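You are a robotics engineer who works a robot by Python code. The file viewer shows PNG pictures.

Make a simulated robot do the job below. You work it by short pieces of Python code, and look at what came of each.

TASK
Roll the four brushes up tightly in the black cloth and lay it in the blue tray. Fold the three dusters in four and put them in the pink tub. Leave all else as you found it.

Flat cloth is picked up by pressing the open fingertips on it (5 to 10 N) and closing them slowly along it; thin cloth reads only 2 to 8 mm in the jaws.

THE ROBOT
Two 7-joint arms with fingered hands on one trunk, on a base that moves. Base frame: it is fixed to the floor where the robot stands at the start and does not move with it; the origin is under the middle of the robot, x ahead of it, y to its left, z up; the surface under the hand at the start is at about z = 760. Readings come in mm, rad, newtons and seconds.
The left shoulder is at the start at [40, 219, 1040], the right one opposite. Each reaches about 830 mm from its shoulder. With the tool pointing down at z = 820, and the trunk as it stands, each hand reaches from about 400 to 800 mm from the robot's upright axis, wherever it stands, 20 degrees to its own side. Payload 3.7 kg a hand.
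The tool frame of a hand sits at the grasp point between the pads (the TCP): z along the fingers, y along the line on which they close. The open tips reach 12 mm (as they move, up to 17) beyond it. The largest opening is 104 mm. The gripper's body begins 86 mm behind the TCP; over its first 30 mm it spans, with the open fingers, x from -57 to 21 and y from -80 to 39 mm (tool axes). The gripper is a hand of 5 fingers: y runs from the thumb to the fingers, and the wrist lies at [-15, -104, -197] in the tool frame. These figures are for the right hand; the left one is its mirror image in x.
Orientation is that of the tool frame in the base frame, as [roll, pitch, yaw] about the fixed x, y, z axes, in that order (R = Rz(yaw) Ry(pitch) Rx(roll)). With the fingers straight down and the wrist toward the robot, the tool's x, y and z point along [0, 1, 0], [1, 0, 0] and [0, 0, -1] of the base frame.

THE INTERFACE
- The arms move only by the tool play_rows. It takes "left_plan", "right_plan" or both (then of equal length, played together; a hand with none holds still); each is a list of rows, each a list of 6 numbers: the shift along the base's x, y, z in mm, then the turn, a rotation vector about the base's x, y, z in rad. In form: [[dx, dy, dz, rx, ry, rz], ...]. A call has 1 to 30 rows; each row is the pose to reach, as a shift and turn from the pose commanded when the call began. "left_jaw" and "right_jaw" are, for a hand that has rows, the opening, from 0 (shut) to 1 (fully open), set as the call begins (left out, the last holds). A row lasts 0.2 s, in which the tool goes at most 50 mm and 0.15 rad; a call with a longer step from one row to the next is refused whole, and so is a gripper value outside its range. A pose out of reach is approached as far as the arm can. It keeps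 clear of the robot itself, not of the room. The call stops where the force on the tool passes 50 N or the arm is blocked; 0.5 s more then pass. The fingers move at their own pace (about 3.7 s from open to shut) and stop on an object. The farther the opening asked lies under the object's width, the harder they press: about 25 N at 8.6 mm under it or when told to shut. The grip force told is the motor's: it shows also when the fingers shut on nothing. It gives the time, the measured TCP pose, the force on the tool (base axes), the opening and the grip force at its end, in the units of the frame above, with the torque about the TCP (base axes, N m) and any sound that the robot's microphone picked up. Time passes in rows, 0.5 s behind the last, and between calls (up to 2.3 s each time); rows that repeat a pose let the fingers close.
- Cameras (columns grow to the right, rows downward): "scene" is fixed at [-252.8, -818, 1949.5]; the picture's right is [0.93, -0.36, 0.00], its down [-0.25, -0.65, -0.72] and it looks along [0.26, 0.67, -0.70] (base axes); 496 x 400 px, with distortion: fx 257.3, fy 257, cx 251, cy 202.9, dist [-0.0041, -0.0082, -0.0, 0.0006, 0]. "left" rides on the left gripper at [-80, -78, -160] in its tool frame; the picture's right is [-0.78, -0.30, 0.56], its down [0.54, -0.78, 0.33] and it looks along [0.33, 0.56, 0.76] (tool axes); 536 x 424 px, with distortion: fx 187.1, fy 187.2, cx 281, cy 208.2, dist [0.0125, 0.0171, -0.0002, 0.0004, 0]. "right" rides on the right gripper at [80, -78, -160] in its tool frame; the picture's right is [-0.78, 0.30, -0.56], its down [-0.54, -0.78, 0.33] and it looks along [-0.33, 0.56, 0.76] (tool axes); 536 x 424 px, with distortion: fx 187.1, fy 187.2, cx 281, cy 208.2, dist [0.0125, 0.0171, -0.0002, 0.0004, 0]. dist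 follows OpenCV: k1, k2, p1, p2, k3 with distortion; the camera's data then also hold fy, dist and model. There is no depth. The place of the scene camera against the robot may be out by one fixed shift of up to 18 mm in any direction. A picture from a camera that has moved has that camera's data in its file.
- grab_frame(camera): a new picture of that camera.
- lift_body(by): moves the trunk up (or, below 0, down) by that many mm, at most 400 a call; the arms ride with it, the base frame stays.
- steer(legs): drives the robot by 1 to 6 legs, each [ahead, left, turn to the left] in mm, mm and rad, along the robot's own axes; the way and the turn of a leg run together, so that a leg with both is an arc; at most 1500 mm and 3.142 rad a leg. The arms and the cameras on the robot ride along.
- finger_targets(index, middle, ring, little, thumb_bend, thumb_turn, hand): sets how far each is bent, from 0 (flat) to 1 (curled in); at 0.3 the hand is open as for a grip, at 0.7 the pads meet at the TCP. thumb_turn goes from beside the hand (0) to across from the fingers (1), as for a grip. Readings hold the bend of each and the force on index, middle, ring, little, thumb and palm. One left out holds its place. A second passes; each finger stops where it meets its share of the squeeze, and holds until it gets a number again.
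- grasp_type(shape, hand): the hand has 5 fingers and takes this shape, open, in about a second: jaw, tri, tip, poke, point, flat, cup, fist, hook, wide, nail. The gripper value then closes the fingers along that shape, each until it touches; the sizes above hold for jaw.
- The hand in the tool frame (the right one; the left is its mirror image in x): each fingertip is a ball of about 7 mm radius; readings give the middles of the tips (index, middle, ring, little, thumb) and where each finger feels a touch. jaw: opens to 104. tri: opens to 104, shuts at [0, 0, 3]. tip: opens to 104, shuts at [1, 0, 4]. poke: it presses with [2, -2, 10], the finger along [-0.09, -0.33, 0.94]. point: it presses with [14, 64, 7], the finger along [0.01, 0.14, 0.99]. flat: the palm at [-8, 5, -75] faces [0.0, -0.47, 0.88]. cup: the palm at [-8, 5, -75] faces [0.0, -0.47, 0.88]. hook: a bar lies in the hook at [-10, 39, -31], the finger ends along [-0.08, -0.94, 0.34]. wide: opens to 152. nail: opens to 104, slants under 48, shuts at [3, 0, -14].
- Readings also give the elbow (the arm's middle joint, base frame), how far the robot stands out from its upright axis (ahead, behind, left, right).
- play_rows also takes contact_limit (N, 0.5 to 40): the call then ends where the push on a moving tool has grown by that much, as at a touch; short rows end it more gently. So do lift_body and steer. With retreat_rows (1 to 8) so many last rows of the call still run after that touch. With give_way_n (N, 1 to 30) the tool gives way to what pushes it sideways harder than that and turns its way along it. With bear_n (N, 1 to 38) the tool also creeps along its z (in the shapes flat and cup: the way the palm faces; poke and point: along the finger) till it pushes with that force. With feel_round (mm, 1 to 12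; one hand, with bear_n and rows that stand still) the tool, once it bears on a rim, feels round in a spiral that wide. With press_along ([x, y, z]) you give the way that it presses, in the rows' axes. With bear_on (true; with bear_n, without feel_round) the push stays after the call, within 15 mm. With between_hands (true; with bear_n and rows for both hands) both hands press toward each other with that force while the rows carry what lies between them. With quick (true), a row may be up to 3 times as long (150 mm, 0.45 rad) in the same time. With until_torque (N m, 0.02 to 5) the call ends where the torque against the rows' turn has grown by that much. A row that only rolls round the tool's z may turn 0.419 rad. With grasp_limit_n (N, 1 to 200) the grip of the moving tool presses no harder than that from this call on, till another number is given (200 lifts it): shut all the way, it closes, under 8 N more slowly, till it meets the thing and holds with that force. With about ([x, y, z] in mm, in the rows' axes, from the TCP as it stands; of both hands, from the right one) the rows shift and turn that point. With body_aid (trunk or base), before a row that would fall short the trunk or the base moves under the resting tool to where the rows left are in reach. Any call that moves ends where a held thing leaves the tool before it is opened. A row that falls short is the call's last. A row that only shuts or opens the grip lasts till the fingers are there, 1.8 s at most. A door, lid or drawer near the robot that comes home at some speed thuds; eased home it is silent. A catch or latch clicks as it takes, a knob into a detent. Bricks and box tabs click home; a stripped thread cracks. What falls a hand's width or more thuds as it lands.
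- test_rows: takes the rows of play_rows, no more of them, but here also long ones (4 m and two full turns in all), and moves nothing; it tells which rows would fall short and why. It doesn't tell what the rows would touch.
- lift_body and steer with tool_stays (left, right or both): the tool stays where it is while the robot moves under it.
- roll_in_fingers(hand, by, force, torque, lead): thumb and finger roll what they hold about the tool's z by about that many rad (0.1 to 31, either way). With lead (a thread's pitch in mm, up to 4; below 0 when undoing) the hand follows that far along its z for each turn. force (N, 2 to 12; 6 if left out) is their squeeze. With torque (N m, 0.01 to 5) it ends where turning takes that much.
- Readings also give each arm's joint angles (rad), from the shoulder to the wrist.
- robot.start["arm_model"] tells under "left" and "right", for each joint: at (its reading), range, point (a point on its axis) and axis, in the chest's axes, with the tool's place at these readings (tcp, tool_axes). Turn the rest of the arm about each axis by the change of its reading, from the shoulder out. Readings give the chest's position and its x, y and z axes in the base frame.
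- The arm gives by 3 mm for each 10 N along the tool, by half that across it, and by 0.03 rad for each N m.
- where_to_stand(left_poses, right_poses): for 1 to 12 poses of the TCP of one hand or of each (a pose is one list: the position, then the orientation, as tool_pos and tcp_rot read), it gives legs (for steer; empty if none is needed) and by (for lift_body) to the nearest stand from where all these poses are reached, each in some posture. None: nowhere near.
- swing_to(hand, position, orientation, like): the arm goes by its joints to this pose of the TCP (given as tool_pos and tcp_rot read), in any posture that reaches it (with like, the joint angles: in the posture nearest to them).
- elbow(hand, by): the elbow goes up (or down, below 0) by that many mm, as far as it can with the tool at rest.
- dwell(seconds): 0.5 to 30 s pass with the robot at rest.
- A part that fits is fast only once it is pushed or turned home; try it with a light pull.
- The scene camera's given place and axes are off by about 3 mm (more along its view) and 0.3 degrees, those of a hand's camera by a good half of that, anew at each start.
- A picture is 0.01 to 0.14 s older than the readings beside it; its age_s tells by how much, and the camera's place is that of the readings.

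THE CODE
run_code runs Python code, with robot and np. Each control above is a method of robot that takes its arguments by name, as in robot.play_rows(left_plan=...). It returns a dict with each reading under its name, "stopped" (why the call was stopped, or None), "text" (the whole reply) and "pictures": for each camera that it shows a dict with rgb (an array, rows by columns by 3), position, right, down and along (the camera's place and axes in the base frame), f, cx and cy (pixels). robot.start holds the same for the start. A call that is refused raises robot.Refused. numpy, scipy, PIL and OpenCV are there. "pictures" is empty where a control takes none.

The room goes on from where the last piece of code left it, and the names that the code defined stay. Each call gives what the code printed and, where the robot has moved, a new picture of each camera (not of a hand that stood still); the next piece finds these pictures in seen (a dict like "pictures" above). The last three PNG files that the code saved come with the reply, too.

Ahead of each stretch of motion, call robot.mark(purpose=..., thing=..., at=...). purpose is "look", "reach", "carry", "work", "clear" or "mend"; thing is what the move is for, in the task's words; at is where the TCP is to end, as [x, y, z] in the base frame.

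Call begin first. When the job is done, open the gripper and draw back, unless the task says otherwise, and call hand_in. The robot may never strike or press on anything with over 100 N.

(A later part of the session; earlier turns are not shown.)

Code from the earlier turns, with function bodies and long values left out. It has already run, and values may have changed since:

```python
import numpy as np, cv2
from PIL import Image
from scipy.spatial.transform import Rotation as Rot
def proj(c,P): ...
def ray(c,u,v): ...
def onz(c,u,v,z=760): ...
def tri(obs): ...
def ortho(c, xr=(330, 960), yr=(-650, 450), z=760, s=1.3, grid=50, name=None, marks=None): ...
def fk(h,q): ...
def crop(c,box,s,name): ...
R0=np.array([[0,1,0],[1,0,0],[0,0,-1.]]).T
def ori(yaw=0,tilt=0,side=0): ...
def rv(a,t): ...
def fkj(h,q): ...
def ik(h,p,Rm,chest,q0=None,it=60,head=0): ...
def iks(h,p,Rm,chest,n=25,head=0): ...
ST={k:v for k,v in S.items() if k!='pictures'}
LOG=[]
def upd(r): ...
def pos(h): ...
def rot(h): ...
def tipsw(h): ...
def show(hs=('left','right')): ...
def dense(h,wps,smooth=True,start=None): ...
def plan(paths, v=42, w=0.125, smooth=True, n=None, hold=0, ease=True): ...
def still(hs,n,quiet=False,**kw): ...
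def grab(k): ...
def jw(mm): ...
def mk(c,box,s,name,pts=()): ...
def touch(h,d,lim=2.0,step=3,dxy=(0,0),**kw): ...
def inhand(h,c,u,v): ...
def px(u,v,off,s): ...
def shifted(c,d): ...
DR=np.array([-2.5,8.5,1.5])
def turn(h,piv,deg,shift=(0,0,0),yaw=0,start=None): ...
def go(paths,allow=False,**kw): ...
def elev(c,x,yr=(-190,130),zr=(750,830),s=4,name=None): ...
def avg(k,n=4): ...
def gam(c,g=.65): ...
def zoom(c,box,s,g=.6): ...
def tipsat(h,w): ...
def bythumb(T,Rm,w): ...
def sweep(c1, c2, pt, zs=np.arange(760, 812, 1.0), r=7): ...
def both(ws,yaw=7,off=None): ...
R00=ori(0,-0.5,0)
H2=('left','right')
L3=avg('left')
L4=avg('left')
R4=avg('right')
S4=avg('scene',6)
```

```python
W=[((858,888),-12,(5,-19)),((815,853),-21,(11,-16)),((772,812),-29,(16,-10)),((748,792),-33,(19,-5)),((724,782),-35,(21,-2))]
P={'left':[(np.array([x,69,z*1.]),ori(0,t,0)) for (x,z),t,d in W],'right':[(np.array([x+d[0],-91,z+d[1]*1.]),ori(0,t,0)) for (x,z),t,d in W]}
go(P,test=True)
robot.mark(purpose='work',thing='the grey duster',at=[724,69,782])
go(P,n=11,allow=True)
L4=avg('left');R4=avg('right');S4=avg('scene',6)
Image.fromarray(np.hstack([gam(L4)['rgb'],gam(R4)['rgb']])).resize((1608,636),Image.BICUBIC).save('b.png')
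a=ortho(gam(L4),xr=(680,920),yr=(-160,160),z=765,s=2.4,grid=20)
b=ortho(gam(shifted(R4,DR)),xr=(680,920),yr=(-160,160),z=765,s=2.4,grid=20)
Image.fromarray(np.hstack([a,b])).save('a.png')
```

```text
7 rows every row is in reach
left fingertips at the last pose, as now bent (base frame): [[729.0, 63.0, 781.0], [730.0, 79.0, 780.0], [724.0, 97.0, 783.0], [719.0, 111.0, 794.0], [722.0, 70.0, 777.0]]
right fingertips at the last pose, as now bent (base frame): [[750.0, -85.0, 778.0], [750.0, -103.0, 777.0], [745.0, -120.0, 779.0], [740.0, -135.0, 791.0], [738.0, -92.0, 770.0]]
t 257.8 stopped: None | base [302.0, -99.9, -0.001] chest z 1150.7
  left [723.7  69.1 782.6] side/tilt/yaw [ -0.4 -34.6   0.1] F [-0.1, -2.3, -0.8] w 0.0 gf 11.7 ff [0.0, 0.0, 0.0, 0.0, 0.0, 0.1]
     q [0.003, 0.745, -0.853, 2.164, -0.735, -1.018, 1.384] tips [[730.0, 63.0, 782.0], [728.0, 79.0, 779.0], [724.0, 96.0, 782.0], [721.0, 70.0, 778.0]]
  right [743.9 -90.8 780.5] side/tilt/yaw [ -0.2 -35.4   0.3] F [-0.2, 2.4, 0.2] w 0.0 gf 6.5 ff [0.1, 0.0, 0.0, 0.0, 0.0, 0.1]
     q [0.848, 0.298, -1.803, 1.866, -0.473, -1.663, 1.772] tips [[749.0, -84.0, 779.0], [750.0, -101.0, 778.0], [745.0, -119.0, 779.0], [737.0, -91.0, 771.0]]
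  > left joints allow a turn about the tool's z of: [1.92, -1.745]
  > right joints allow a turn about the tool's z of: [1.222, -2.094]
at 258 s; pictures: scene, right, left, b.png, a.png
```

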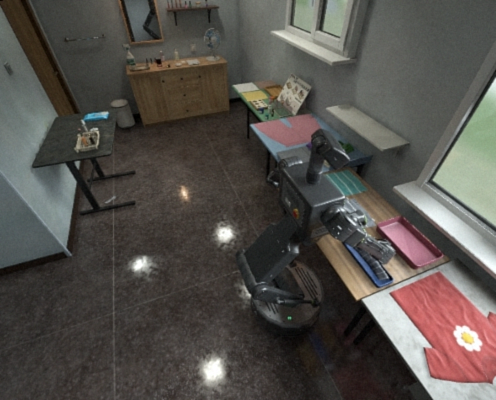

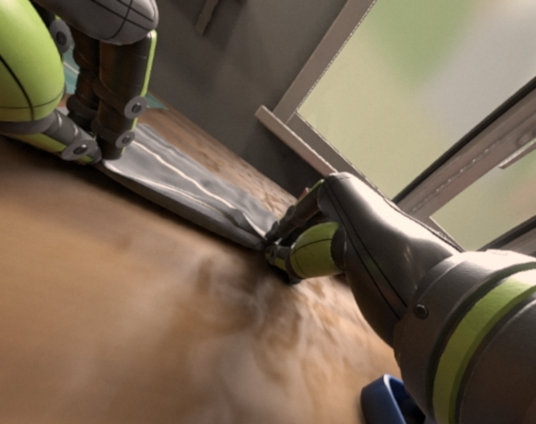

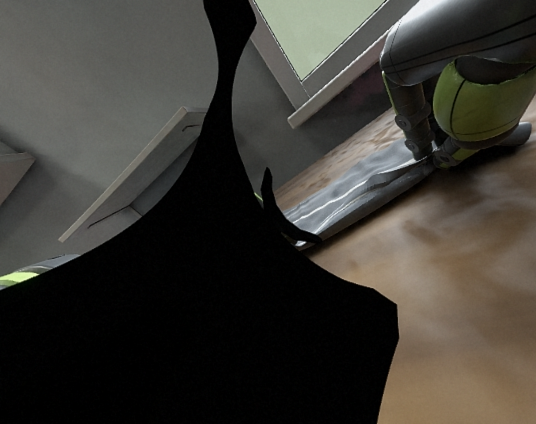

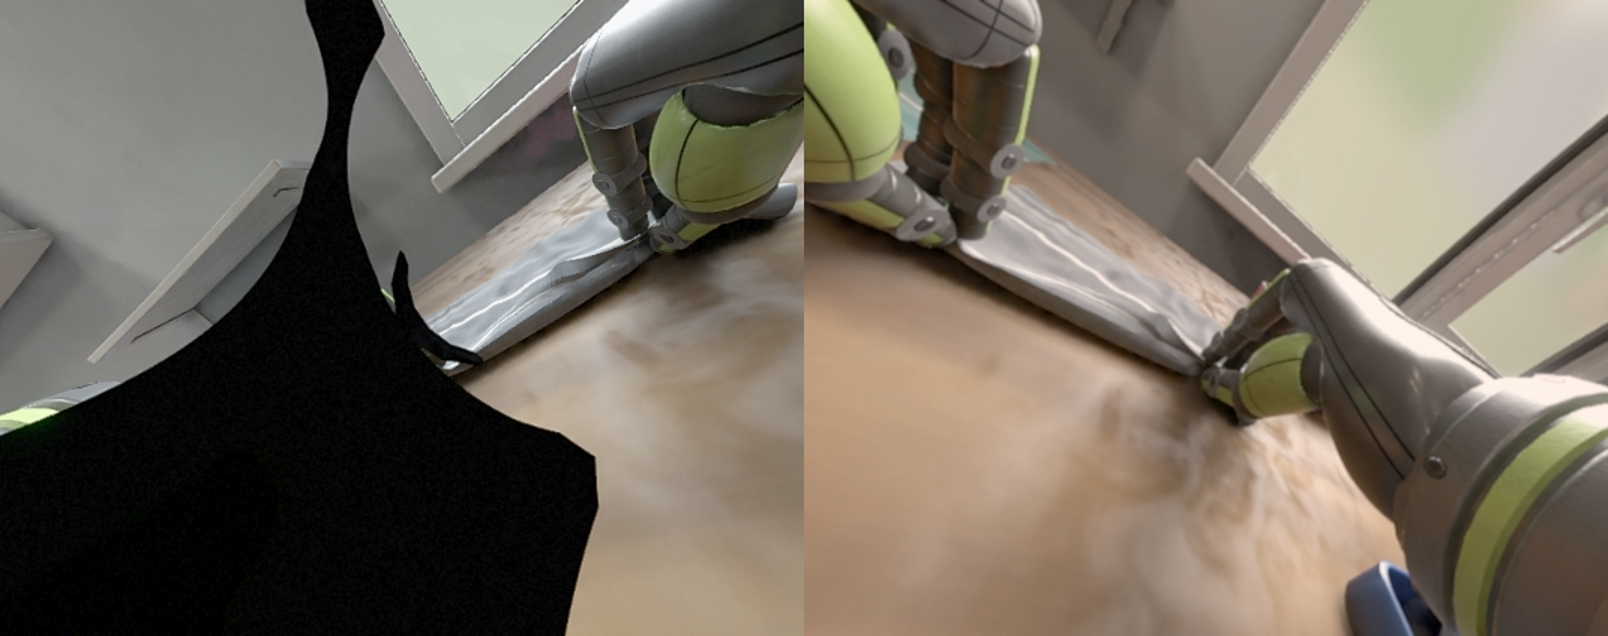

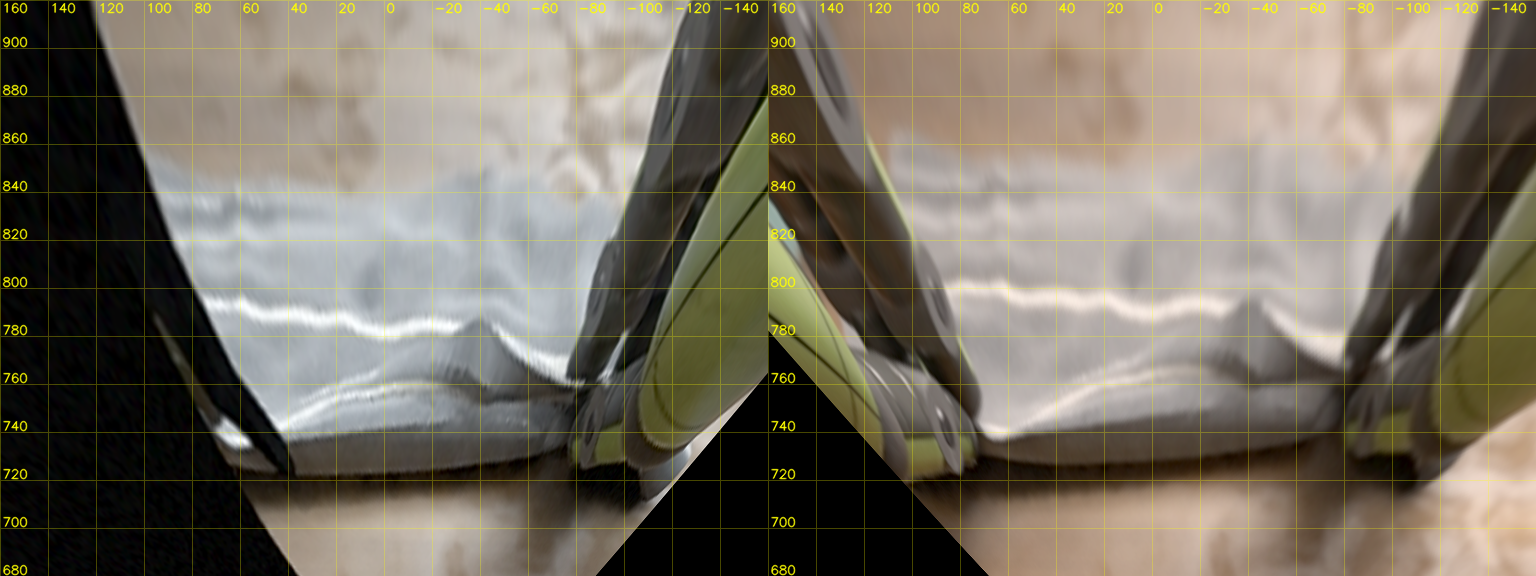

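```python
robot.mark(purpose='clear',thing='the grey duster',at=[720,110,860])
P={'left':[(pos('left')+[-2,-2,2],None),(pos('left')+[-8,-2,4],None),(pos('left')+[-24,0,14],ori(0,-32,0)),(np.array([705,85,830.]),ori(0,-15,0)),(np.array([745,130,875.]),ori(0,5,0))],
   'right':[(pos('right')+[-2,2,2],None),(pos('right')+[-10,2,4],None),(pos('right')+[-30,2,14],ori(0,-32,0)),(np.array([716,-85,830.]),ori(8,-15,0)),(np.array([760,-65,865.]),ori(35,0,0))]}
go({h:P[h][:3] for h in H2},n=7,left_jaw=jw(24),right_jaw=jw(24),allow=True,ease=False)
go({h:P[h][3:] for h in H2},n=8,left_jaw=jw(40),right_jaw=jw(40),allow=True)
L4=avg('left');R4=avg('right');S4=avg('scene',6)
a=ortho(gam(L4),xr=(680,920),yr=(-160,160),z=764,s=2.4,grid=20)
b=ortho(gam(shifted(R4,DR)),xr=(680,920),yr=(-160,160),z=764,s=2.4,grid=20)
Image.fromarray(np.hstack([a,b])).save('a.png')
```

```text
t 259.8 stopped: None | base [302.0, -99.9, -0.001] chest z 1150.2
  left [699.9  69.1 796.8] side/tilt/yaw [  0.2 -32.1  -0.1] F [0.0, 0.4, -0.3] w 22.8 gf 0.0 ff [0.0, 0.1, 0.0, 0.0, 0.0, 0.1]
     q [-0.028, 0.777, -0.852, 2.276, -0.677, -1.098, 1.314] tips [[718.0, 64.0, 804.0], [717.0, 80.0, 803.0], [717.0, 97.0, 807.0], [684.0, 69.0, 784.0]]
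  right [714.9 -89.9 794.7] side/tilt/yaw [  0.5 -31.7  -0.2] F [-0.1, 0.0, 0.0] w 25.1 gf 0.0 ff [0.0, 0.0, 0.0, 0.0, 0.0, 0.0]
     q [0.845, 0.302, -1.789, 1.986, -0.417, -1.752, 1.726] tips [[733.0, -84.0, 801.0], [734.0, -101.0, 801.0], [731.0, -119.0, 804.0], [699.0, -90.0, 782.0]]
  > left joints allow a turn about the tool's z of: [5.411, -1.745]
  > right joints allow a turn about the tool's z of: [1.047, -2.094]
t 262.5 stopped: None | base [302.0, -99.9, -0.001] chest z 1150.3
  left [745.4 130.4 875. ] side/tilt/yaw [-0.2  4.7 -0.1] F [-0.1, 0.2, -0.1] w 39.0 gf 0.1 ff [0.0, 0.0, 0.1, 0.1, 0.1, 0.0]
     q [0.567, 0.846, -0.597, 2.171, 0.674, -1.597, 0.819] tips [[772.0, 125.0, 869.0], [772.0, 141.0, 869.0], [773.0, 159.0, 873.0], [717.0, 131.0, 875.0]]
  right [759.6 -65.1 863.1] side/tilt/yaw [-0.4  0.1 35. ] F [0.0, 0.2, 0.0] w 40.1 gf 0.0 ff [0.0, 0.0, 0.0, 0.1, 0.0, 0.0]
     q [1.215, 0.41, -1.461, 1.887, 0.747, -1.218, 0.913] tips [[778.0, -44.0, 859.0], [788.0, -59.0, 859.0], [797.0, -72.0, 863.0], [736.0, -81.0, 861.0]]
  > left joints allow a turn about the tool's z of: [3.84, -1.92]
  > right joints allow a turn about the tool's z of: [2.269, -3.316]
at 263 s; pictures: scene, right, left, a.png
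```

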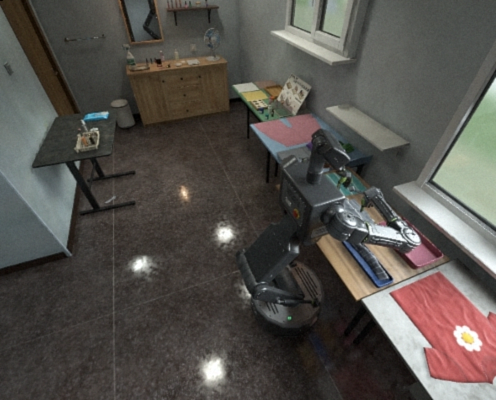

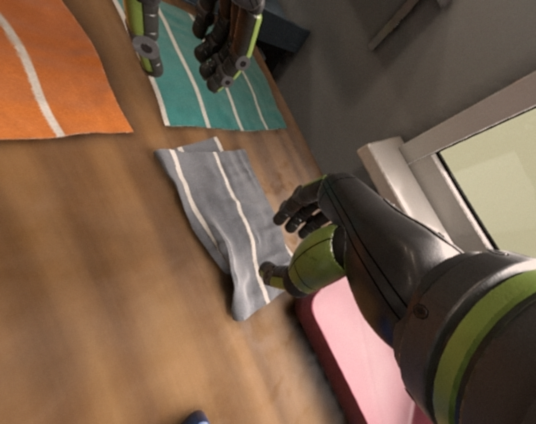

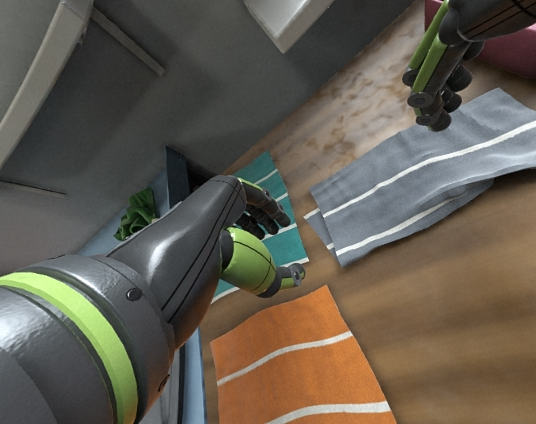

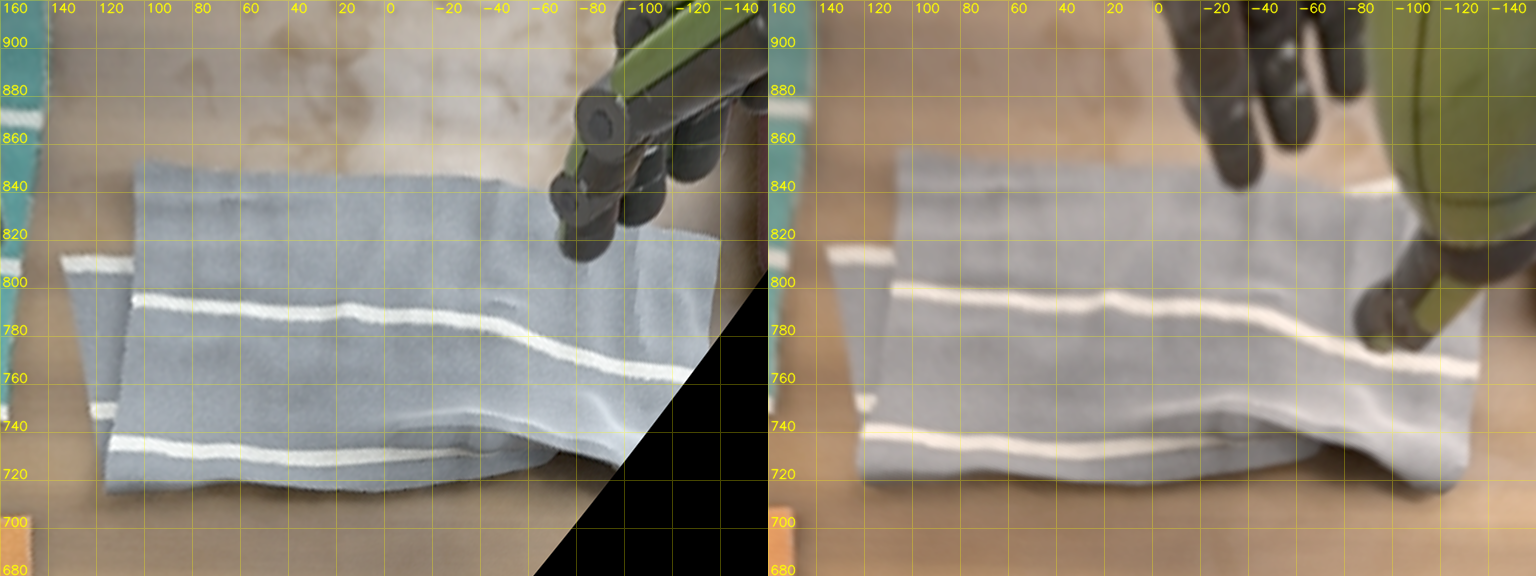

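```python
L4=avg('left',8);R4=avg('right',8);S4=avg('scene',8)
a=ortho(gam(L4),xr=(690,880),yr=(-160,160),z=764,s=4,grid=20)
b=ortho(gam(shifted(R4,DR)),xr=(690,880),yr=(-160,160),z=764,s=4,grid=20)
Image.fromarray(np.vstack([a,b])).save('a.png')
Image.fromarray(zoom(S4,(320,170,420,250),10,.8)).save('b.png')
```

```text
at 263 s; pictures: a.png, b.png
```

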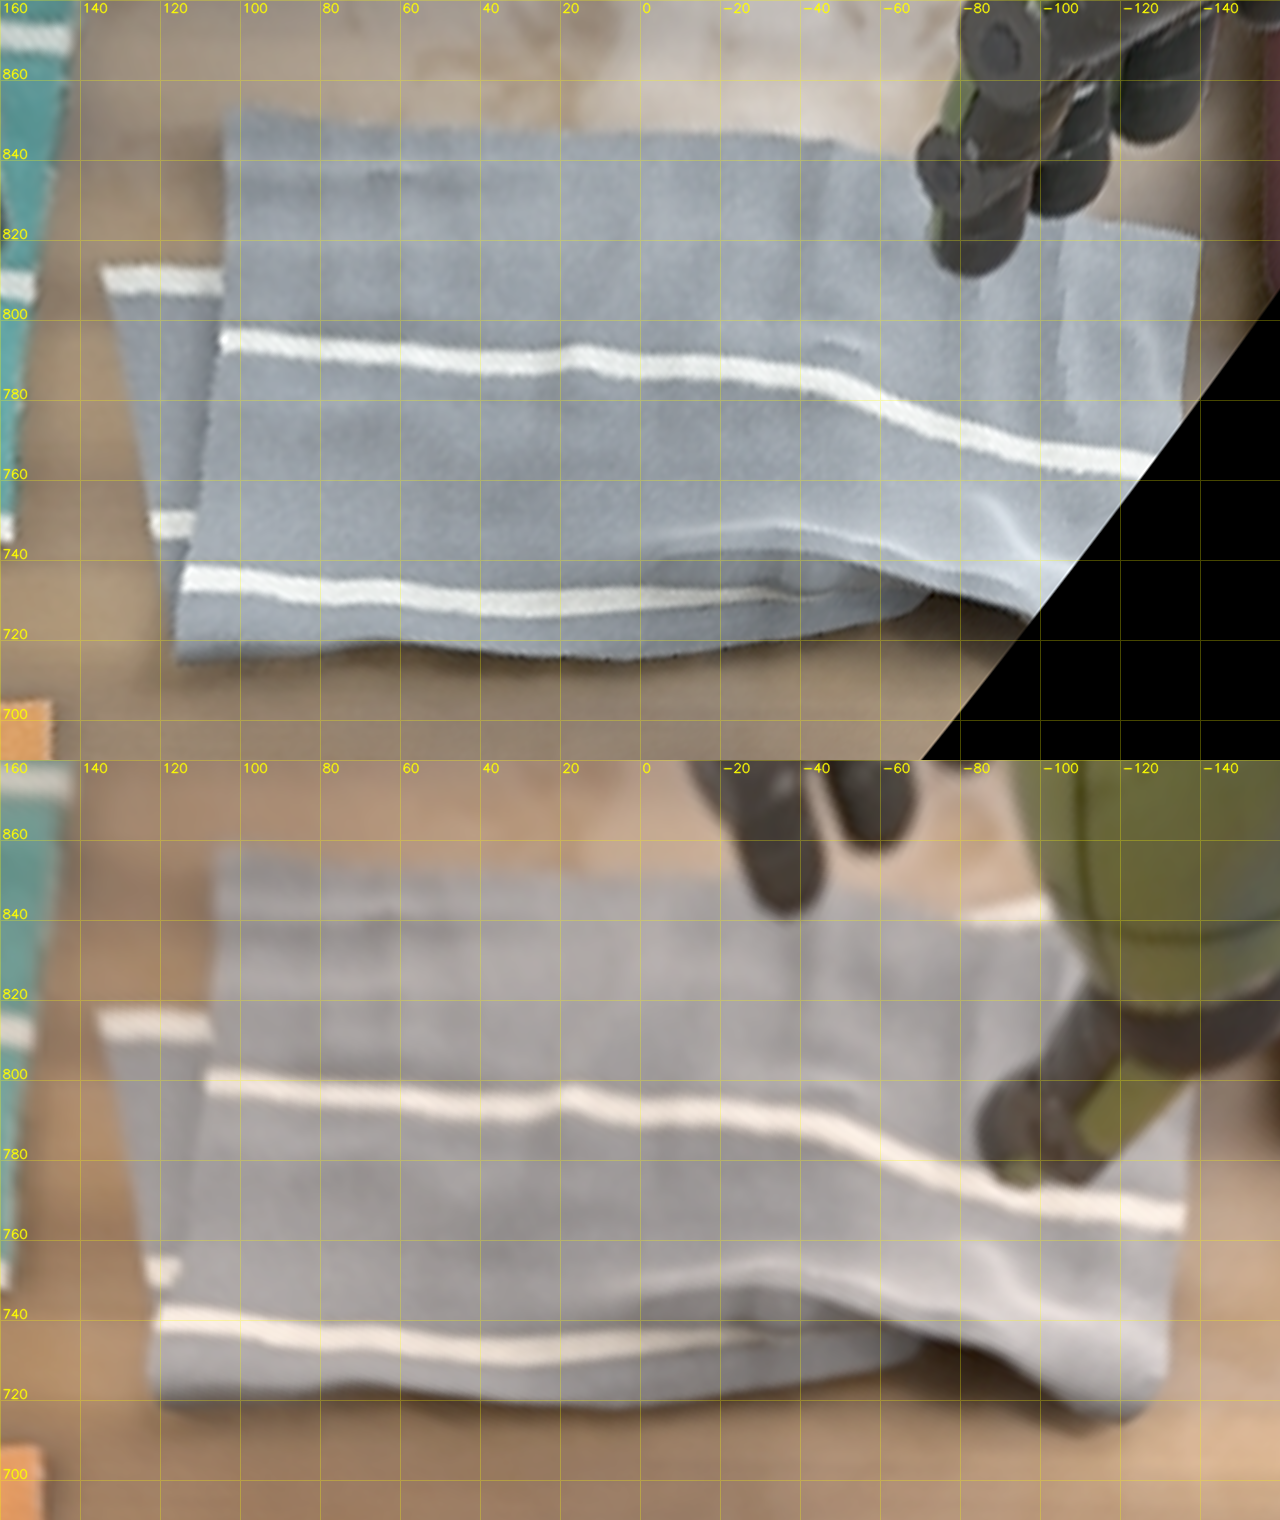

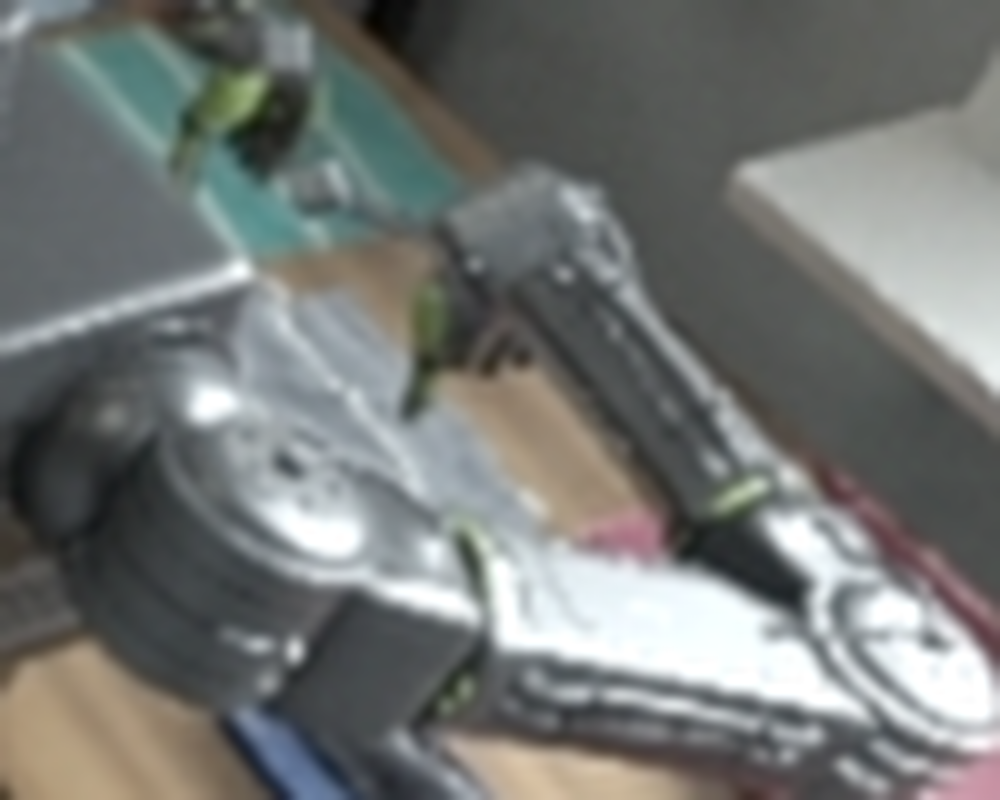

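```python
Ry=ori(-4,-0.5,0)
robot.mark(purpose='mend',thing='the grey duster',at=[826,85,772])
go({'left':[(np.array([815,92,815.]),Ry),(np.array([826,85,792.]),Ry),(np.array([826,85,776.]),Ry)]},n=9,left_jaw=jw(28),grasp_limit_n=6,quiet=True)
still(('left',),4,bear_n=6)
L4=avg('left')
u=np.array([np.cos(np.radians(-4)),np.sin(np.radians(-4)),0])
N=10;rows=[list(-u*14*min(1,(i+1)/8))+[0,0,0] for i in range(N)]
r=upd(robot.play_rows(left_plan=rows,bear_n=6,left_jaw=0,grasp_limit_n=6));show(('left',));print(ST['left_fingertips'])
L5=avg('left');R5=avg('right')
a=ortho(gam(L4),xr=(740,880),yr=(0,160),z=764,s=4,grid=20);b=ortho(gam(L5),xr=(740,880),yr=(0,160),z=764,s=4,grid=20)
Image.fromarray(np.hstack([a,b])).save('a.png')
Image.fromarray(np.hstack([zoom(L5,(220,180,380,320),4,.8),zoom(R5,(130,60,290,200),4,.8)])).save('b.png')
```

```text
t 266.2 stopped: None | base [302.0, -99.9, -0.001] chest z 1150.4
  left [826.7  85.1 772.5] side/tilt/yaw [ 0.3 -0.3 -4.1] F [-0.8, 0.4, 5.9] w 27.6 gf 0.1 ff [0.0, 0.0, 0.0, 0.0, 0.0, 0.0]
     q [0.557, 0.613, -0.763, 1.768, 0.403, -1.243, 0.702] tips [[848.0, 78.0, 768.0], [849.0, 95.0, 768.0], [849.0, 112.0, 772.0], [804.0, 87.0, 769.0]]
  > left joints allow a turn about the tool's z of: [2.618, -1.047]
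t 268.5 stopped: None | base [302.0, -99.9, -0.001] chest z 1150.4
  left [813.5  86.  773.2] side/tilt/yaw [ 0.3 -0.6 -4. ] F [1.1, -0.5, 5.1] w 0.0 gf 6.1 ff [0.0, 0.1, 0.1, 0.1, 0.0, 0.0]
     q [0.524, 0.635, -0.757, 1.826, 0.387, -1.255, 0.724] tips [[813.0, 80.0, 770.0], [816.0, 97.0, 768.0], [815.0, 114.0, 774.0], [807.0, 87.0, 769.0]]
  > left joints allow a turn about the tool's z of: [3.316, -1.047]
[[-6.2, -0.4, 3.2], [11.2, 2.0, 4.8], [28.4, -0.6, -0.6], [43.5, 2.8, -11.3], [0.5, -6.4, 4.4]]
at 269 s; pictures: scene, left, a.png, b.png
```

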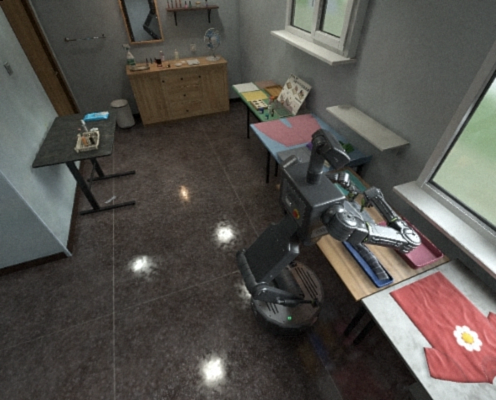

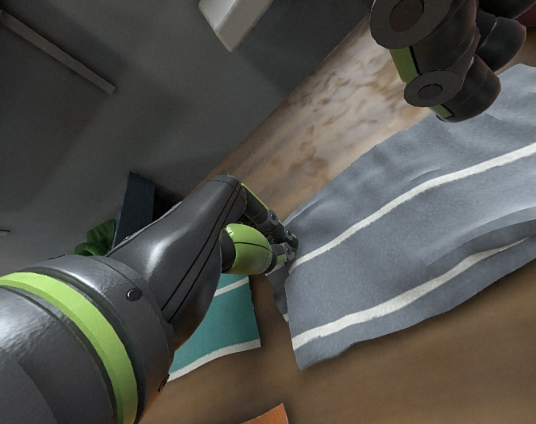

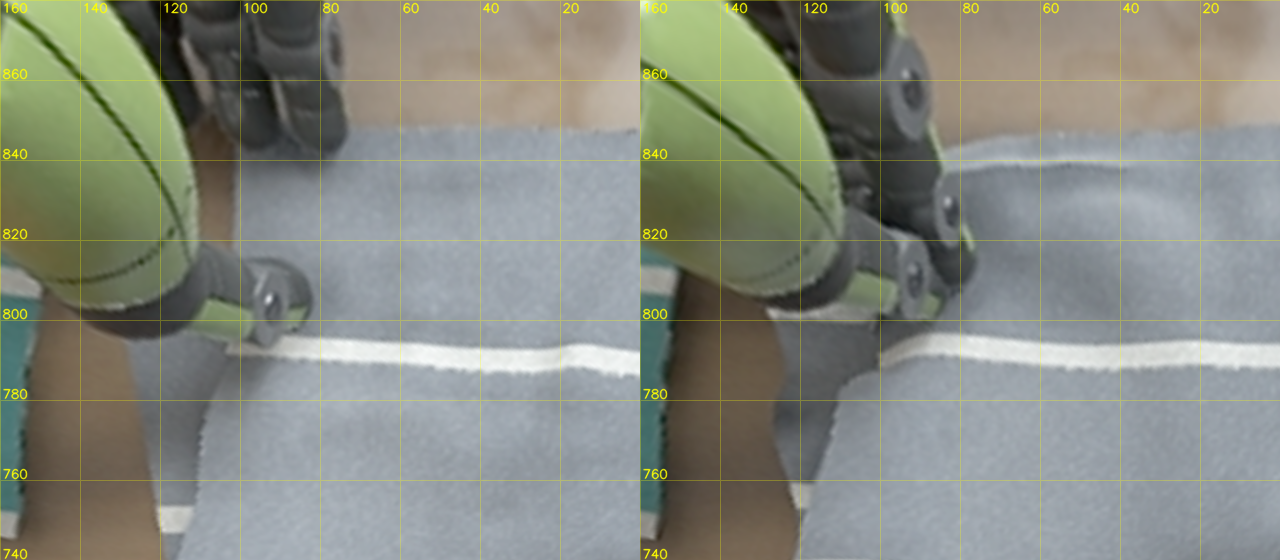

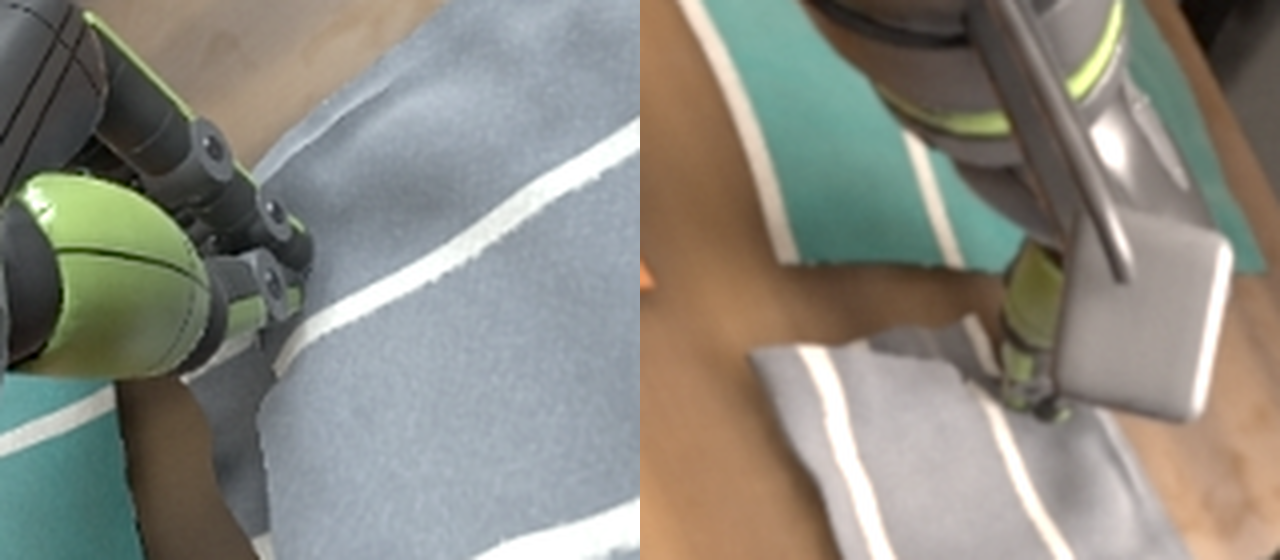

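```python
for e in LOG:
    for h in H2:
        if h+'_contact_force' in e and h+'_torque' in e and e.get(h+'_shape','jaw')=='jaw' and (e['clock']>230 or e[h+'_contact_force'][2]>3):
            Rm=Rot.from_euler('xyz',e[h+'_tcp_rot']).as_matrix();F=np.array(e[h+'_contact_force']);T=np.array(e[h+'_torque'])
            if F[2]>3 or e[h+'_tool_pos'][2]<803:
                tp=np.array(e[h+'_tool_pos'])+np.array(e[h+'_fingertips'])@Rm.T
                print('%.1f'%e['clock'],h[0],np.round(e[h+'_tool_pos']),Rot.from_matrix(Rm@R0.T).as_euler('xyz',degrees=True).round(1),'w',e[h+'_grip_width'],'F',F,'T',T,'cop',(np.array([-T[1],T[0]])/F[2]*1000).round(0) if F[2]>3 else '','z',tp[[0,1,4],2].round(1))
```

```text
82.6 l [496.  68. 771.] [ -0.1  -0.6 -15.1] w 33.6 F [-0.2 -0.7  6.1] T [0.11 0.16 0.05] cop [-26.  18.] z [767.3 766.8 767.9]
82.6 r [ 493. -116.  770.] [ 0.2 -0.7 15.2] w 33.8 F [-0.3 -0.8  8. ] T [-0.1   0.24  0.01] cop [-30. -12.] z [766.2 767.3 767.5]
87.1 l [497.  68. 771.] [  0.   -0.6 -15.1] w 0.0 F [0.5 0.9 5.1] T [0.07 0.01 0.  ] cop [-2. 14.] z [766.1 766.4 768.8]
87.1 r [ 493. -116.  769.] [ 0.  -1.1 15.2] w 0.0 F [-0.9 -1.5  9.2] T [-0.13 -0.01 -0.03] cop [  1. -14.] z [764.6 764.8 768.3]
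93.0 r [ 490. -120.  770.] [-0.1 -0.6 15.2] w 36.7 F [-0.8 -0.6  6.9] T [-0.13  0.18 -0.02] cop [-26. -19.] z [766.4 765.8 766.7]
96.8 r [ 490. -119.  770.] [-0.1 -0.8 15.2] w 0.0 F [-1.5 -0.3  6.9] T [-0.1   0.1  -0.03] cop [-14. -14.] z [765.6 767.1 767.5]
116.8 l [564.  26. 774.] [-3.8 -2.5 -0.8] w 19.9 F [1.7 0.1 4. ] T [ 0.03 -0.02  0.01] cop [5. 8.] z [770.1 768.8 769.2]
138.9 r [664. -36. 767.] [ 0.   0.1 90.1] w 59.7 F [-0.7 -0.1  6.3] T [-0.23 -0.03 -0.03] cop [  5. -37.] z [763.5 762.9 764.1]
140.7 r [664. -36. 767.] [ 0.  -0.  90.1] w 60.0 F [-0.7 -0.9  6.3] T [-0.17 -0.01 -0.01] cop [  2. -27.] z [763.8 763.2 764.6]
142.4 r [664. -36. 767.] [-0.  -0.1 90.1] w 59.5 F [-0.5 -0.6  6.3] T [-0.13 -0.03 -0.01] cop [  5. -21.] z [763.9 763.3 764.5]
144.9 r [664. -35. 767.] [ 0.  -0.2 90.1] w 40.1 F [0.  0.2 5. ] T [-0.11  0.    0.  ] cop [ -0. -22.] z [763.  763.5 764.7]
146.8 r [664. -36. 767.] [ 0.  -0.  90.1] w 49.6 F [-0.2  0.2  4.8] T [-0.06 -0.03 -0.02] cop [  6. -12.] z [763.4 763.5 765. ]
159.6 l [646.  42. 770.] [-0.1 -1.1 -7.2] w 27.6 F [ 0.9 -0.5  7.5] T [ 0.05 -0.03  0.04] cop [4. 7.] z [768.3 767.2 767.5]
159.6 r [ 651. -119.  769.] [ 0.2 -0.4  7.1] w 34.2 F [-1.3 -0.7  7.6] T [-0.06  0.16  0.02] cop [-21.  -8.] z [765.4 765.2 765.9]
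163.6 l [645.  42. 770.] [-0.2 -1.1 -7.2] w 8.0 F [ 0.1 -0.1  6.6] T [-0.04 -0.04  0.01] cop [ 6. -6.] z [767.3 768.4 770.2]
163.6 r [ 651. -119.  770.] [ 0.2 -0.6  7.1] w 0.0 F [-1.6 -0.3  7.9] T [-0.02  0.07  0.  ] cop [-9. -3.] z [765.7 765.3 765.9]
214.9 l [ 600. -258.  781.] [ -0.2 -14.4  -6.8] w 15.4 F [0.2 0.5 4.1] T [-0.06 -0.12  0.02] cop [ 29. -15.] z [781.1 781.1 773.9]
234.7 l [889.  68. 801.] [-0.2 -0.3 -0.1] w 39.1 F [-0.2 -0.1 -0.2] T [ 0.   -0.04  0.01] cop  z [796.7 796.4 797.3]
234.7 r [891. -88. 799.] [-0.  -0.6  0.1] w 39.0 F [0.  0.2 0.1] T [-0.02  0.02 -0.01] cop  z [794.8 795.3 795.5]
236.0 l [887.  68. 774.] [ 0.1 -0.8 -0.1] w 39.1 F [-1.   0.5  0. ] T [-0.07 -0.13 -0.01] cop  z [770.6 770.4 770.8]
236.0 r [889. -88. 773.] [-0.1 -0.4 -0.1] w 39.0 F [-0.2  0.5  0.2] T [-0.06  0.01 -0.03] cop  z [768.9 769.4 769.8]
237.2 l [887.  68. 772.] [-0.  -0.8 -0.1] w 39.5 F [-0.8  0.8  6.8] T [-0.06  0.16 -0.04] cop [-24.  -9.] z [768.3 768.1 768.5]
237.2 r [890. -88. 769.] [ 0.  -0.3 -0.2] w 39.7 F [-0.2 -0.3  7.2] T [-0.02  0.2   0.  ] cop [-28.  -3.] z [764.6 765.  765.5]
241.3 l [888.  67. 772.] [ 0.  -1.2 -0.1] w 0.0 F [-0.5  0.5  7.7] T [-0.03 -0.06  0.01] cop [ 8. -4.] z [768.2 769.4 767.8]
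241.3 r [890. -87. 770.] [ 0.1 -0.7 -0.1] w 0.0 F [0.4 1.  6. ] T [-0.02 -0.01 -0.03] cop [ 2. -3.] z [765.9 765.9 765.1]
242.7 l [888.  68. 802.] [ 0.1 -0.8 -0.1] w 0.0 F [-0.2  0.  -0.7] T [-0.02 -0.06  0.01] cop  z [798.7 796.6 799.8]
242.7 r [889. -88. 800.] [-0.1 -0.4 -0.2] w 0.0 F [-0.2  0.3 -0.2] T [-0.03 -0.03 -0.02] cop  z [796.  796.  797.7]
244.9 l [888.  68. 802.] [ 0.1 -0.8 -0.1] w 0.0 F [-0.4 -0.2 -0.5] T [-0.01 -0.08  0.02] cop  z [799.  796.9 800.1]
244.9 r [879. -86. 772.] [-0.1 -0.4 -0.2] w 28.3 F [0.  0.1 0. ] T [-0.01  0.01 -0.01] cop  z [767.8 768.1 769.4]
246.1 l [888.  68. 802.] [ 0.1 -0.8 -0.1] w 0.0 F [-0.6  0.1 -0.4] T [-0.02 -0.1   0.01] cop  z [799.1 797.  800.2]
246.1 r [879. -85. 769.] [-0.1 -0.4 -0.1] w 28.7 F [-0.3 -0.4  5.8] T [-0.03  0.15  0.01] cop [-26.  -5.] z [764.7 764.9 765.5]
249.7 l [888.  68. 803.] [ 0.1 -0.8 -0.1] w 0.0 F [-0.6  0.1 -0.5] T [-0.06 -0.1  -0.02] cop  z [799.2 797.1 800.3]
249.7 r [880. -85. 770.] [ 0.1 -0.5  0. ] w 0.0 F [-0.8  0.8  5.9] T [-0.06  0.09 -0.01] cop [-15. -10.] z [765.6 764.7 765.6]
257.8 l [724.  69. 783.] [ -0.4 -34.6   0.1] w 0.0 F [-0.1 -2.3 -0.8] T [-0.02 -0.13  0.04] cop  z [782.2 779.  777.7]
257.8 r [744. -91. 780.] [ -0.2 -35.4   0.3] w 0.0 F [-0.2  2.4  0.2] T [0.02 0.05 0.  ] cop  z [779.2 777.8 771.4]
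259.8 l [700.  69. 797.] [  0.2 -32.1  -0.1] w 22.8 F [ 0.   0.4 -0.3] T [-0.04 -0.03 -0.05] cop  z [803.5 803.  783.6]
259.8 r [715. -90. 795.] [  0.5 -31.7  -0.2] w 25.1 F [-0.1  0.   0. ] T [0.01 0.02 0.01] cop  z [800.8 800.5 781.7]
265.0 l [826.  84. 776.] [ 0.3 -0.3 -4.1] w 27.2 F [0.3 0.  0.3] T [0.   0.06 0.  ] cop  z [771.6 771.6 772.7]
266.2 l [827.  85. 772.] [ 0.3 -0.3 -4.1] w 27.6 F [-0.8  0.4  5.9] T [0.  0.1 0. ] cop [-17.   0.] z [768.3 768.3 769.4]
268.5 l [814.  86. 773.] [ 0.3 -0.6 -4. ] w 0.0 F [ 1.1 -0.5  5.1] T [ 0.06 -0.01  0.02] cop [ 2. 12.] z [770.  768.5 768.7]
at 269 s; pictures: none, as the robot has not moved
```

```python
go({'left':[(pos('left')+[0,0,18],None)]},n=3,allow=True)
L5=avg('left');R5=avg('right')
a=ortho(gam(L5),xr=(700,880),yr=(-20,160),z=764,s=4,grid=20,name='a.png')
Image.fromarray(np.hstack([zoom(L5,(220,180,380,320),4,.8),zoom(R5,(130,60,290,200),4,.8)])).save('b.png');print(ST['left_fingertips'],ST['left_torque'])
```

```text
t 270.0 stopped: None | base [302.0, -99.9, -0.001] chest z 1150.4
  left [812.   86.  787.9] side/tilt/yaw [ 0.3 -0.3 -4.1] F [-0.5, 0.0, -0.1] w 0.0 gf 2.8 ff [0.0, 0.0, 0.1, 0.1, 0.1, 0.1]
     q [0.541, 0.642, -0.745, 1.857, 0.412, -1.299, 0.723] tips [[813.0, 80.0, 784.0], [816.0, 96.0, 783.0], [818.0, 113.0, 789.0], [806.0, 87.0, 783.0]]
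  > left joints allow a turn about the tool's z of: [3.491, -1.222]
[[-6.2, 1.7, 3.9], [10.4, 3.1, 4.5], [27.8, 4.5, -0.5], [42.5, 5.1, -12.3], [0.5, -6.4, 4.4]] [0.0, -0.08, 0.02]
at 270 s; pictures: scene, left, a.png, b.png
```

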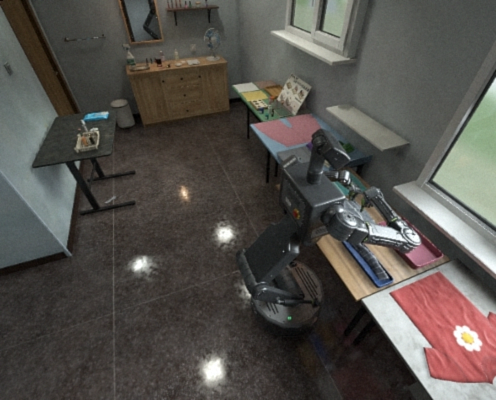

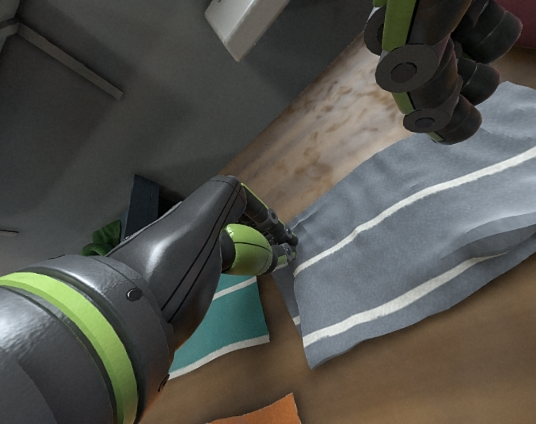

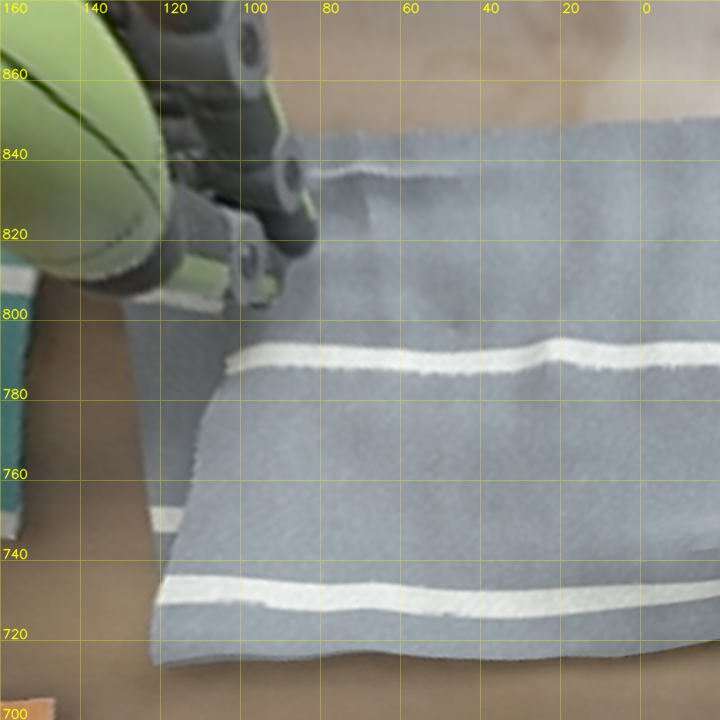

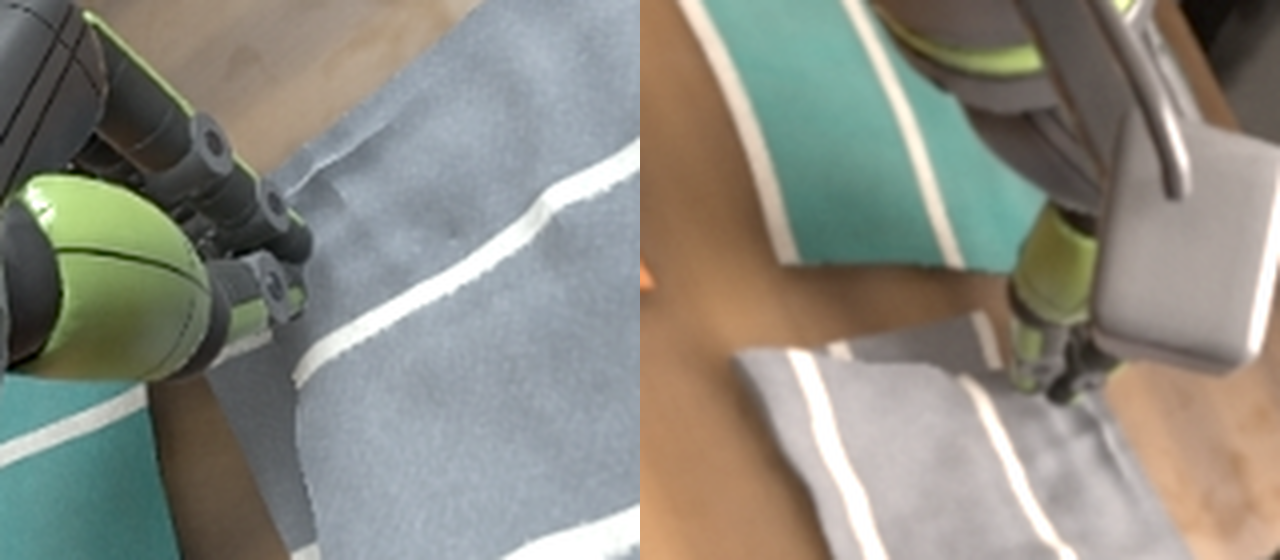

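```python
Ry=ori(-92,0.5,0)
robot.mark(purpose='mend',thing='the grey duster',at=[831,70,772])
P={'left':[(np.array([822,78,796.]),ori(-48,0,0)),(np.array([831,70,790.]),Ry),(np.array([831,70,777.]),Ry)]}
go(P,test=True)
go(P,w=.14,left_jaw=jw(40),grasp_limit_n=6)
print(ST['left_torque'])
L5=avg('left');R5=avg('right')
a=ortho(gam(L5),xr=(700,880),yr=(-20,160),z=764,s=4,grid=20,marks=tipsw('left'));b=ortho(gam(shifted(R5,DR)),xr=(700,880),yr=(-20,160),z=764,s=4,grid=20)
Image.fromarray(np.hstack([a,b])).save('a.png')
```

```text
15 rows every row is in reach
left fingertips at the last pose, as now bent (base frame): [[825.0, 68.0, 773.0], [842.0, 67.0, 773.0], [859.0, 65.0, 777.0], [874.0, 63.0, 789.0], [832.0, 77.0, 773.0]]
t 273.6 stopped: None | base [302.0, -99.9, -0.001] chest z 1150.3
  left [831.2  69.4 775.6] side/tilt/yaw [ -0.1   0.3 -91.7] F [0.3, 0.3, 0.1] w 39.7 gf 0.0 ff [0.0, 0.1, 0.0, 0.0, 0.1, 0.0]
     q [0.895, 0.536, -0.876, 1.141, 1.539, -1.36, -1.269] tips [[824.0, 43.0, 772.0], [841.0, 42.0, 771.0], [859.0, 41.0, 775.0], [832.0, 97.0, 773.0]]
  > left joints allow a turn about the tool's z of: [1.047, -2.269]
[-0.04, 0.04, -0.01]
at 274 s; pictures: scene, left, a.png
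```

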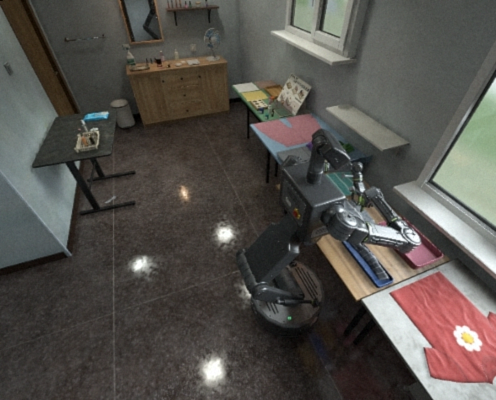

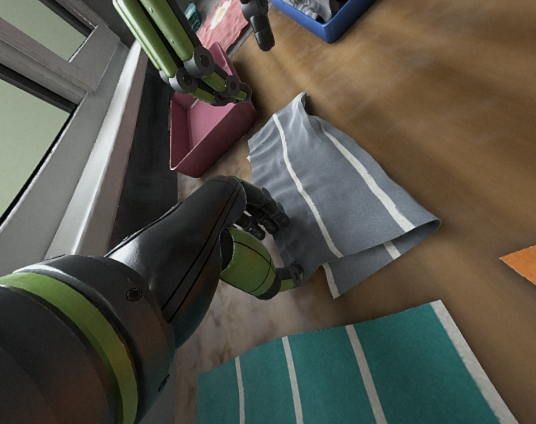

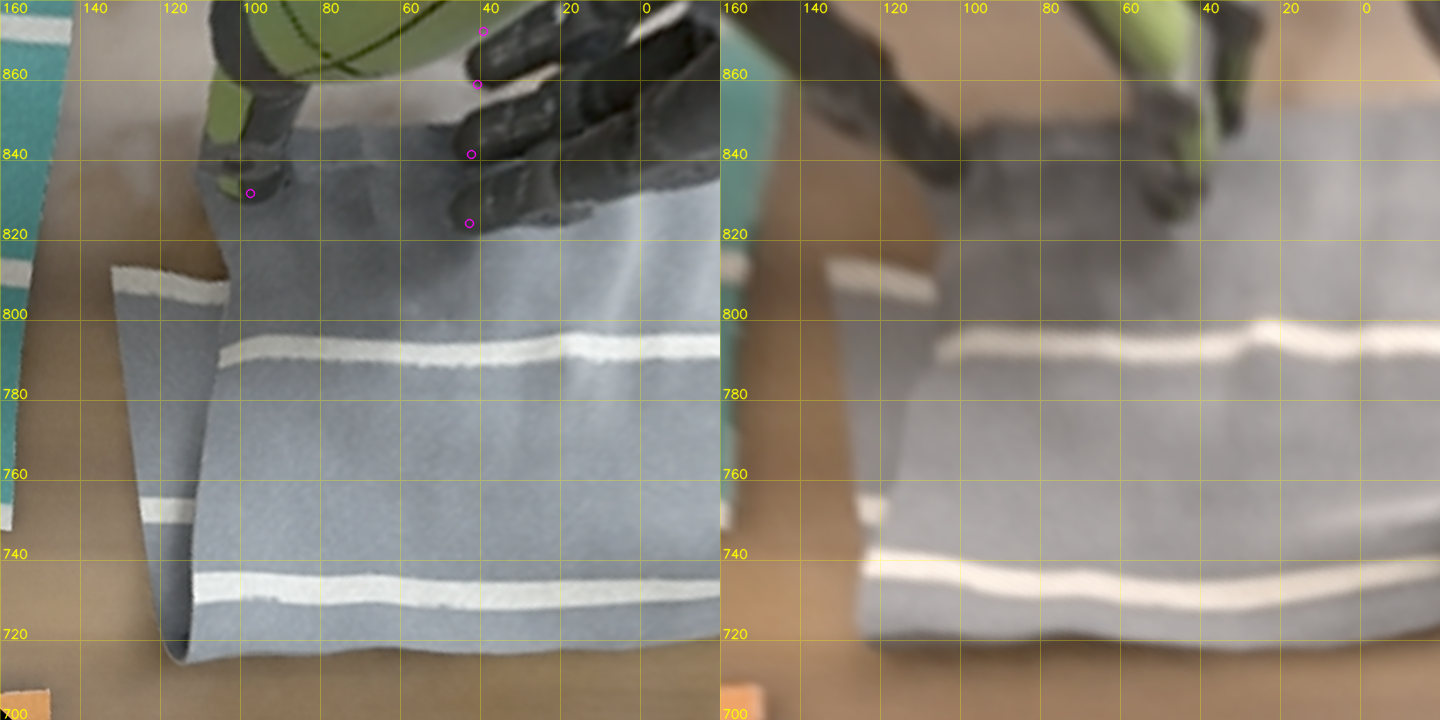

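```python
T0=np.array(ST['left_torque'])
still(('left',),4,bear_n=8);print(np.array(ST['left_torque'])-T0)
still(('left',),11,bear_n=8,left_jaw=0,grasp_limit_n=6);print(ST['left_fingertips'])
L4=avg('left')
go({'left':[(pos('left')+[-3,0,22],None)]},n=4,allow=True);print(ST['left_fingertips'])
L5=avg('left');R5=avg('right')
a=ortho(gam(L4),xr=(700,880),yr=(-20,160),z=764,s=4,grid=20);b=ortho(gam(L5),xr=(700,880),yr=(-20,160),z=764,s=4,grid=20)
Image.fromarray(np.hstack([a,b])).save('a.png')
Image.fromarray(np.hstack([zoom(L4,(220,180,380,320),4,.8),zoom(L5,(220,180,380,320),4,.8)])).save('b.png')
```

```text
t 274.6 stopped: None | base [302.0, -99.9, -0.001] chest z 1150.5
  left [831.2  68.7 772.1] side/tilt/yaw [ -0.   -0.1 -91.6] F [-1.2, 0.4, 7.8] w 39.9 gf 0.1 ff [0.0, 0.0, 0.0, 0.1, 0.0, 0.0]
     q [0.89, 0.529, -0.873, 1.124, 1.543, -1.354, -1.285] tips [[825.0, 43.0, 769.0], [841.0, 41.0, 768.0], [859.0, 40.0, 772.0], [832.0, 97.0, 769.0]]
  > left joints allow a turn about the tool's z of: [0.873, -2.269]
[-0.14  0.01 -0.02]
t 279.2 stopped: None | base [302.0, -99.9, -0.001] chest z 1150.5
  left [831.8  67.9 773.3] side/tilt/yaw [  0.2   0.1 -91.6] F [-0.8, -0.2, 8.7] w 0.0 gf 5.9 ff [0.0, 0.1, 0.0, 0.1, 0.0, 0.0]
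     q [0.892, 0.529, -0.873, 1.131, 1.538, -1.354, -1.279] tips [[826.0, 64.0, 768.0], [842.0, 64.0, 768.0], [860.0, 67.0, 773.0], [833.0, 77.0, 769.0]]
  > left joints allow a turn about the tool's z of: [0.873, -2.269]
[[-6.0, 4.3, 5.6], [10.4, 3.8, 5.2], [28.0, 0.2, 0.6], [43.8, 1.3, -11.6], [1.3, -9.0, 4.7]]
t 280.3 stopped: None | base [302.0, -99.9, -0.001] chest z 1150.3
  left [828.1  69.  790.9] side/tilt/yaw [ -0.1   0.3 -91.6] F [-0.2, 0.3, 0.0] w 0.0 gf 5.6 ff [0.1, 0.0, 0.0, 0.0, 0.1, 0.0]
     q [0.901, 0.555, -0.864, 1.194, 1.539, -1.381, -1.225] tips [[822.0, 65.0, 785.0], [839.0, 66.0, 785.0], [856.0, 68.0, 790.0], [830.0, 78.0, 787.0]]
  > left joints allow a turn about the tool's z of: [1.222, -2.443]
[[-6.0, 4.3, 5.6], [10.9, 2.7, 5.5], [28.0, 0.2, 0.6], [43.8, 1.3, -11.6], [1.2, -8.8, 3.8]]
at 280 s; pictures: scene, left, a.png, b.png
```

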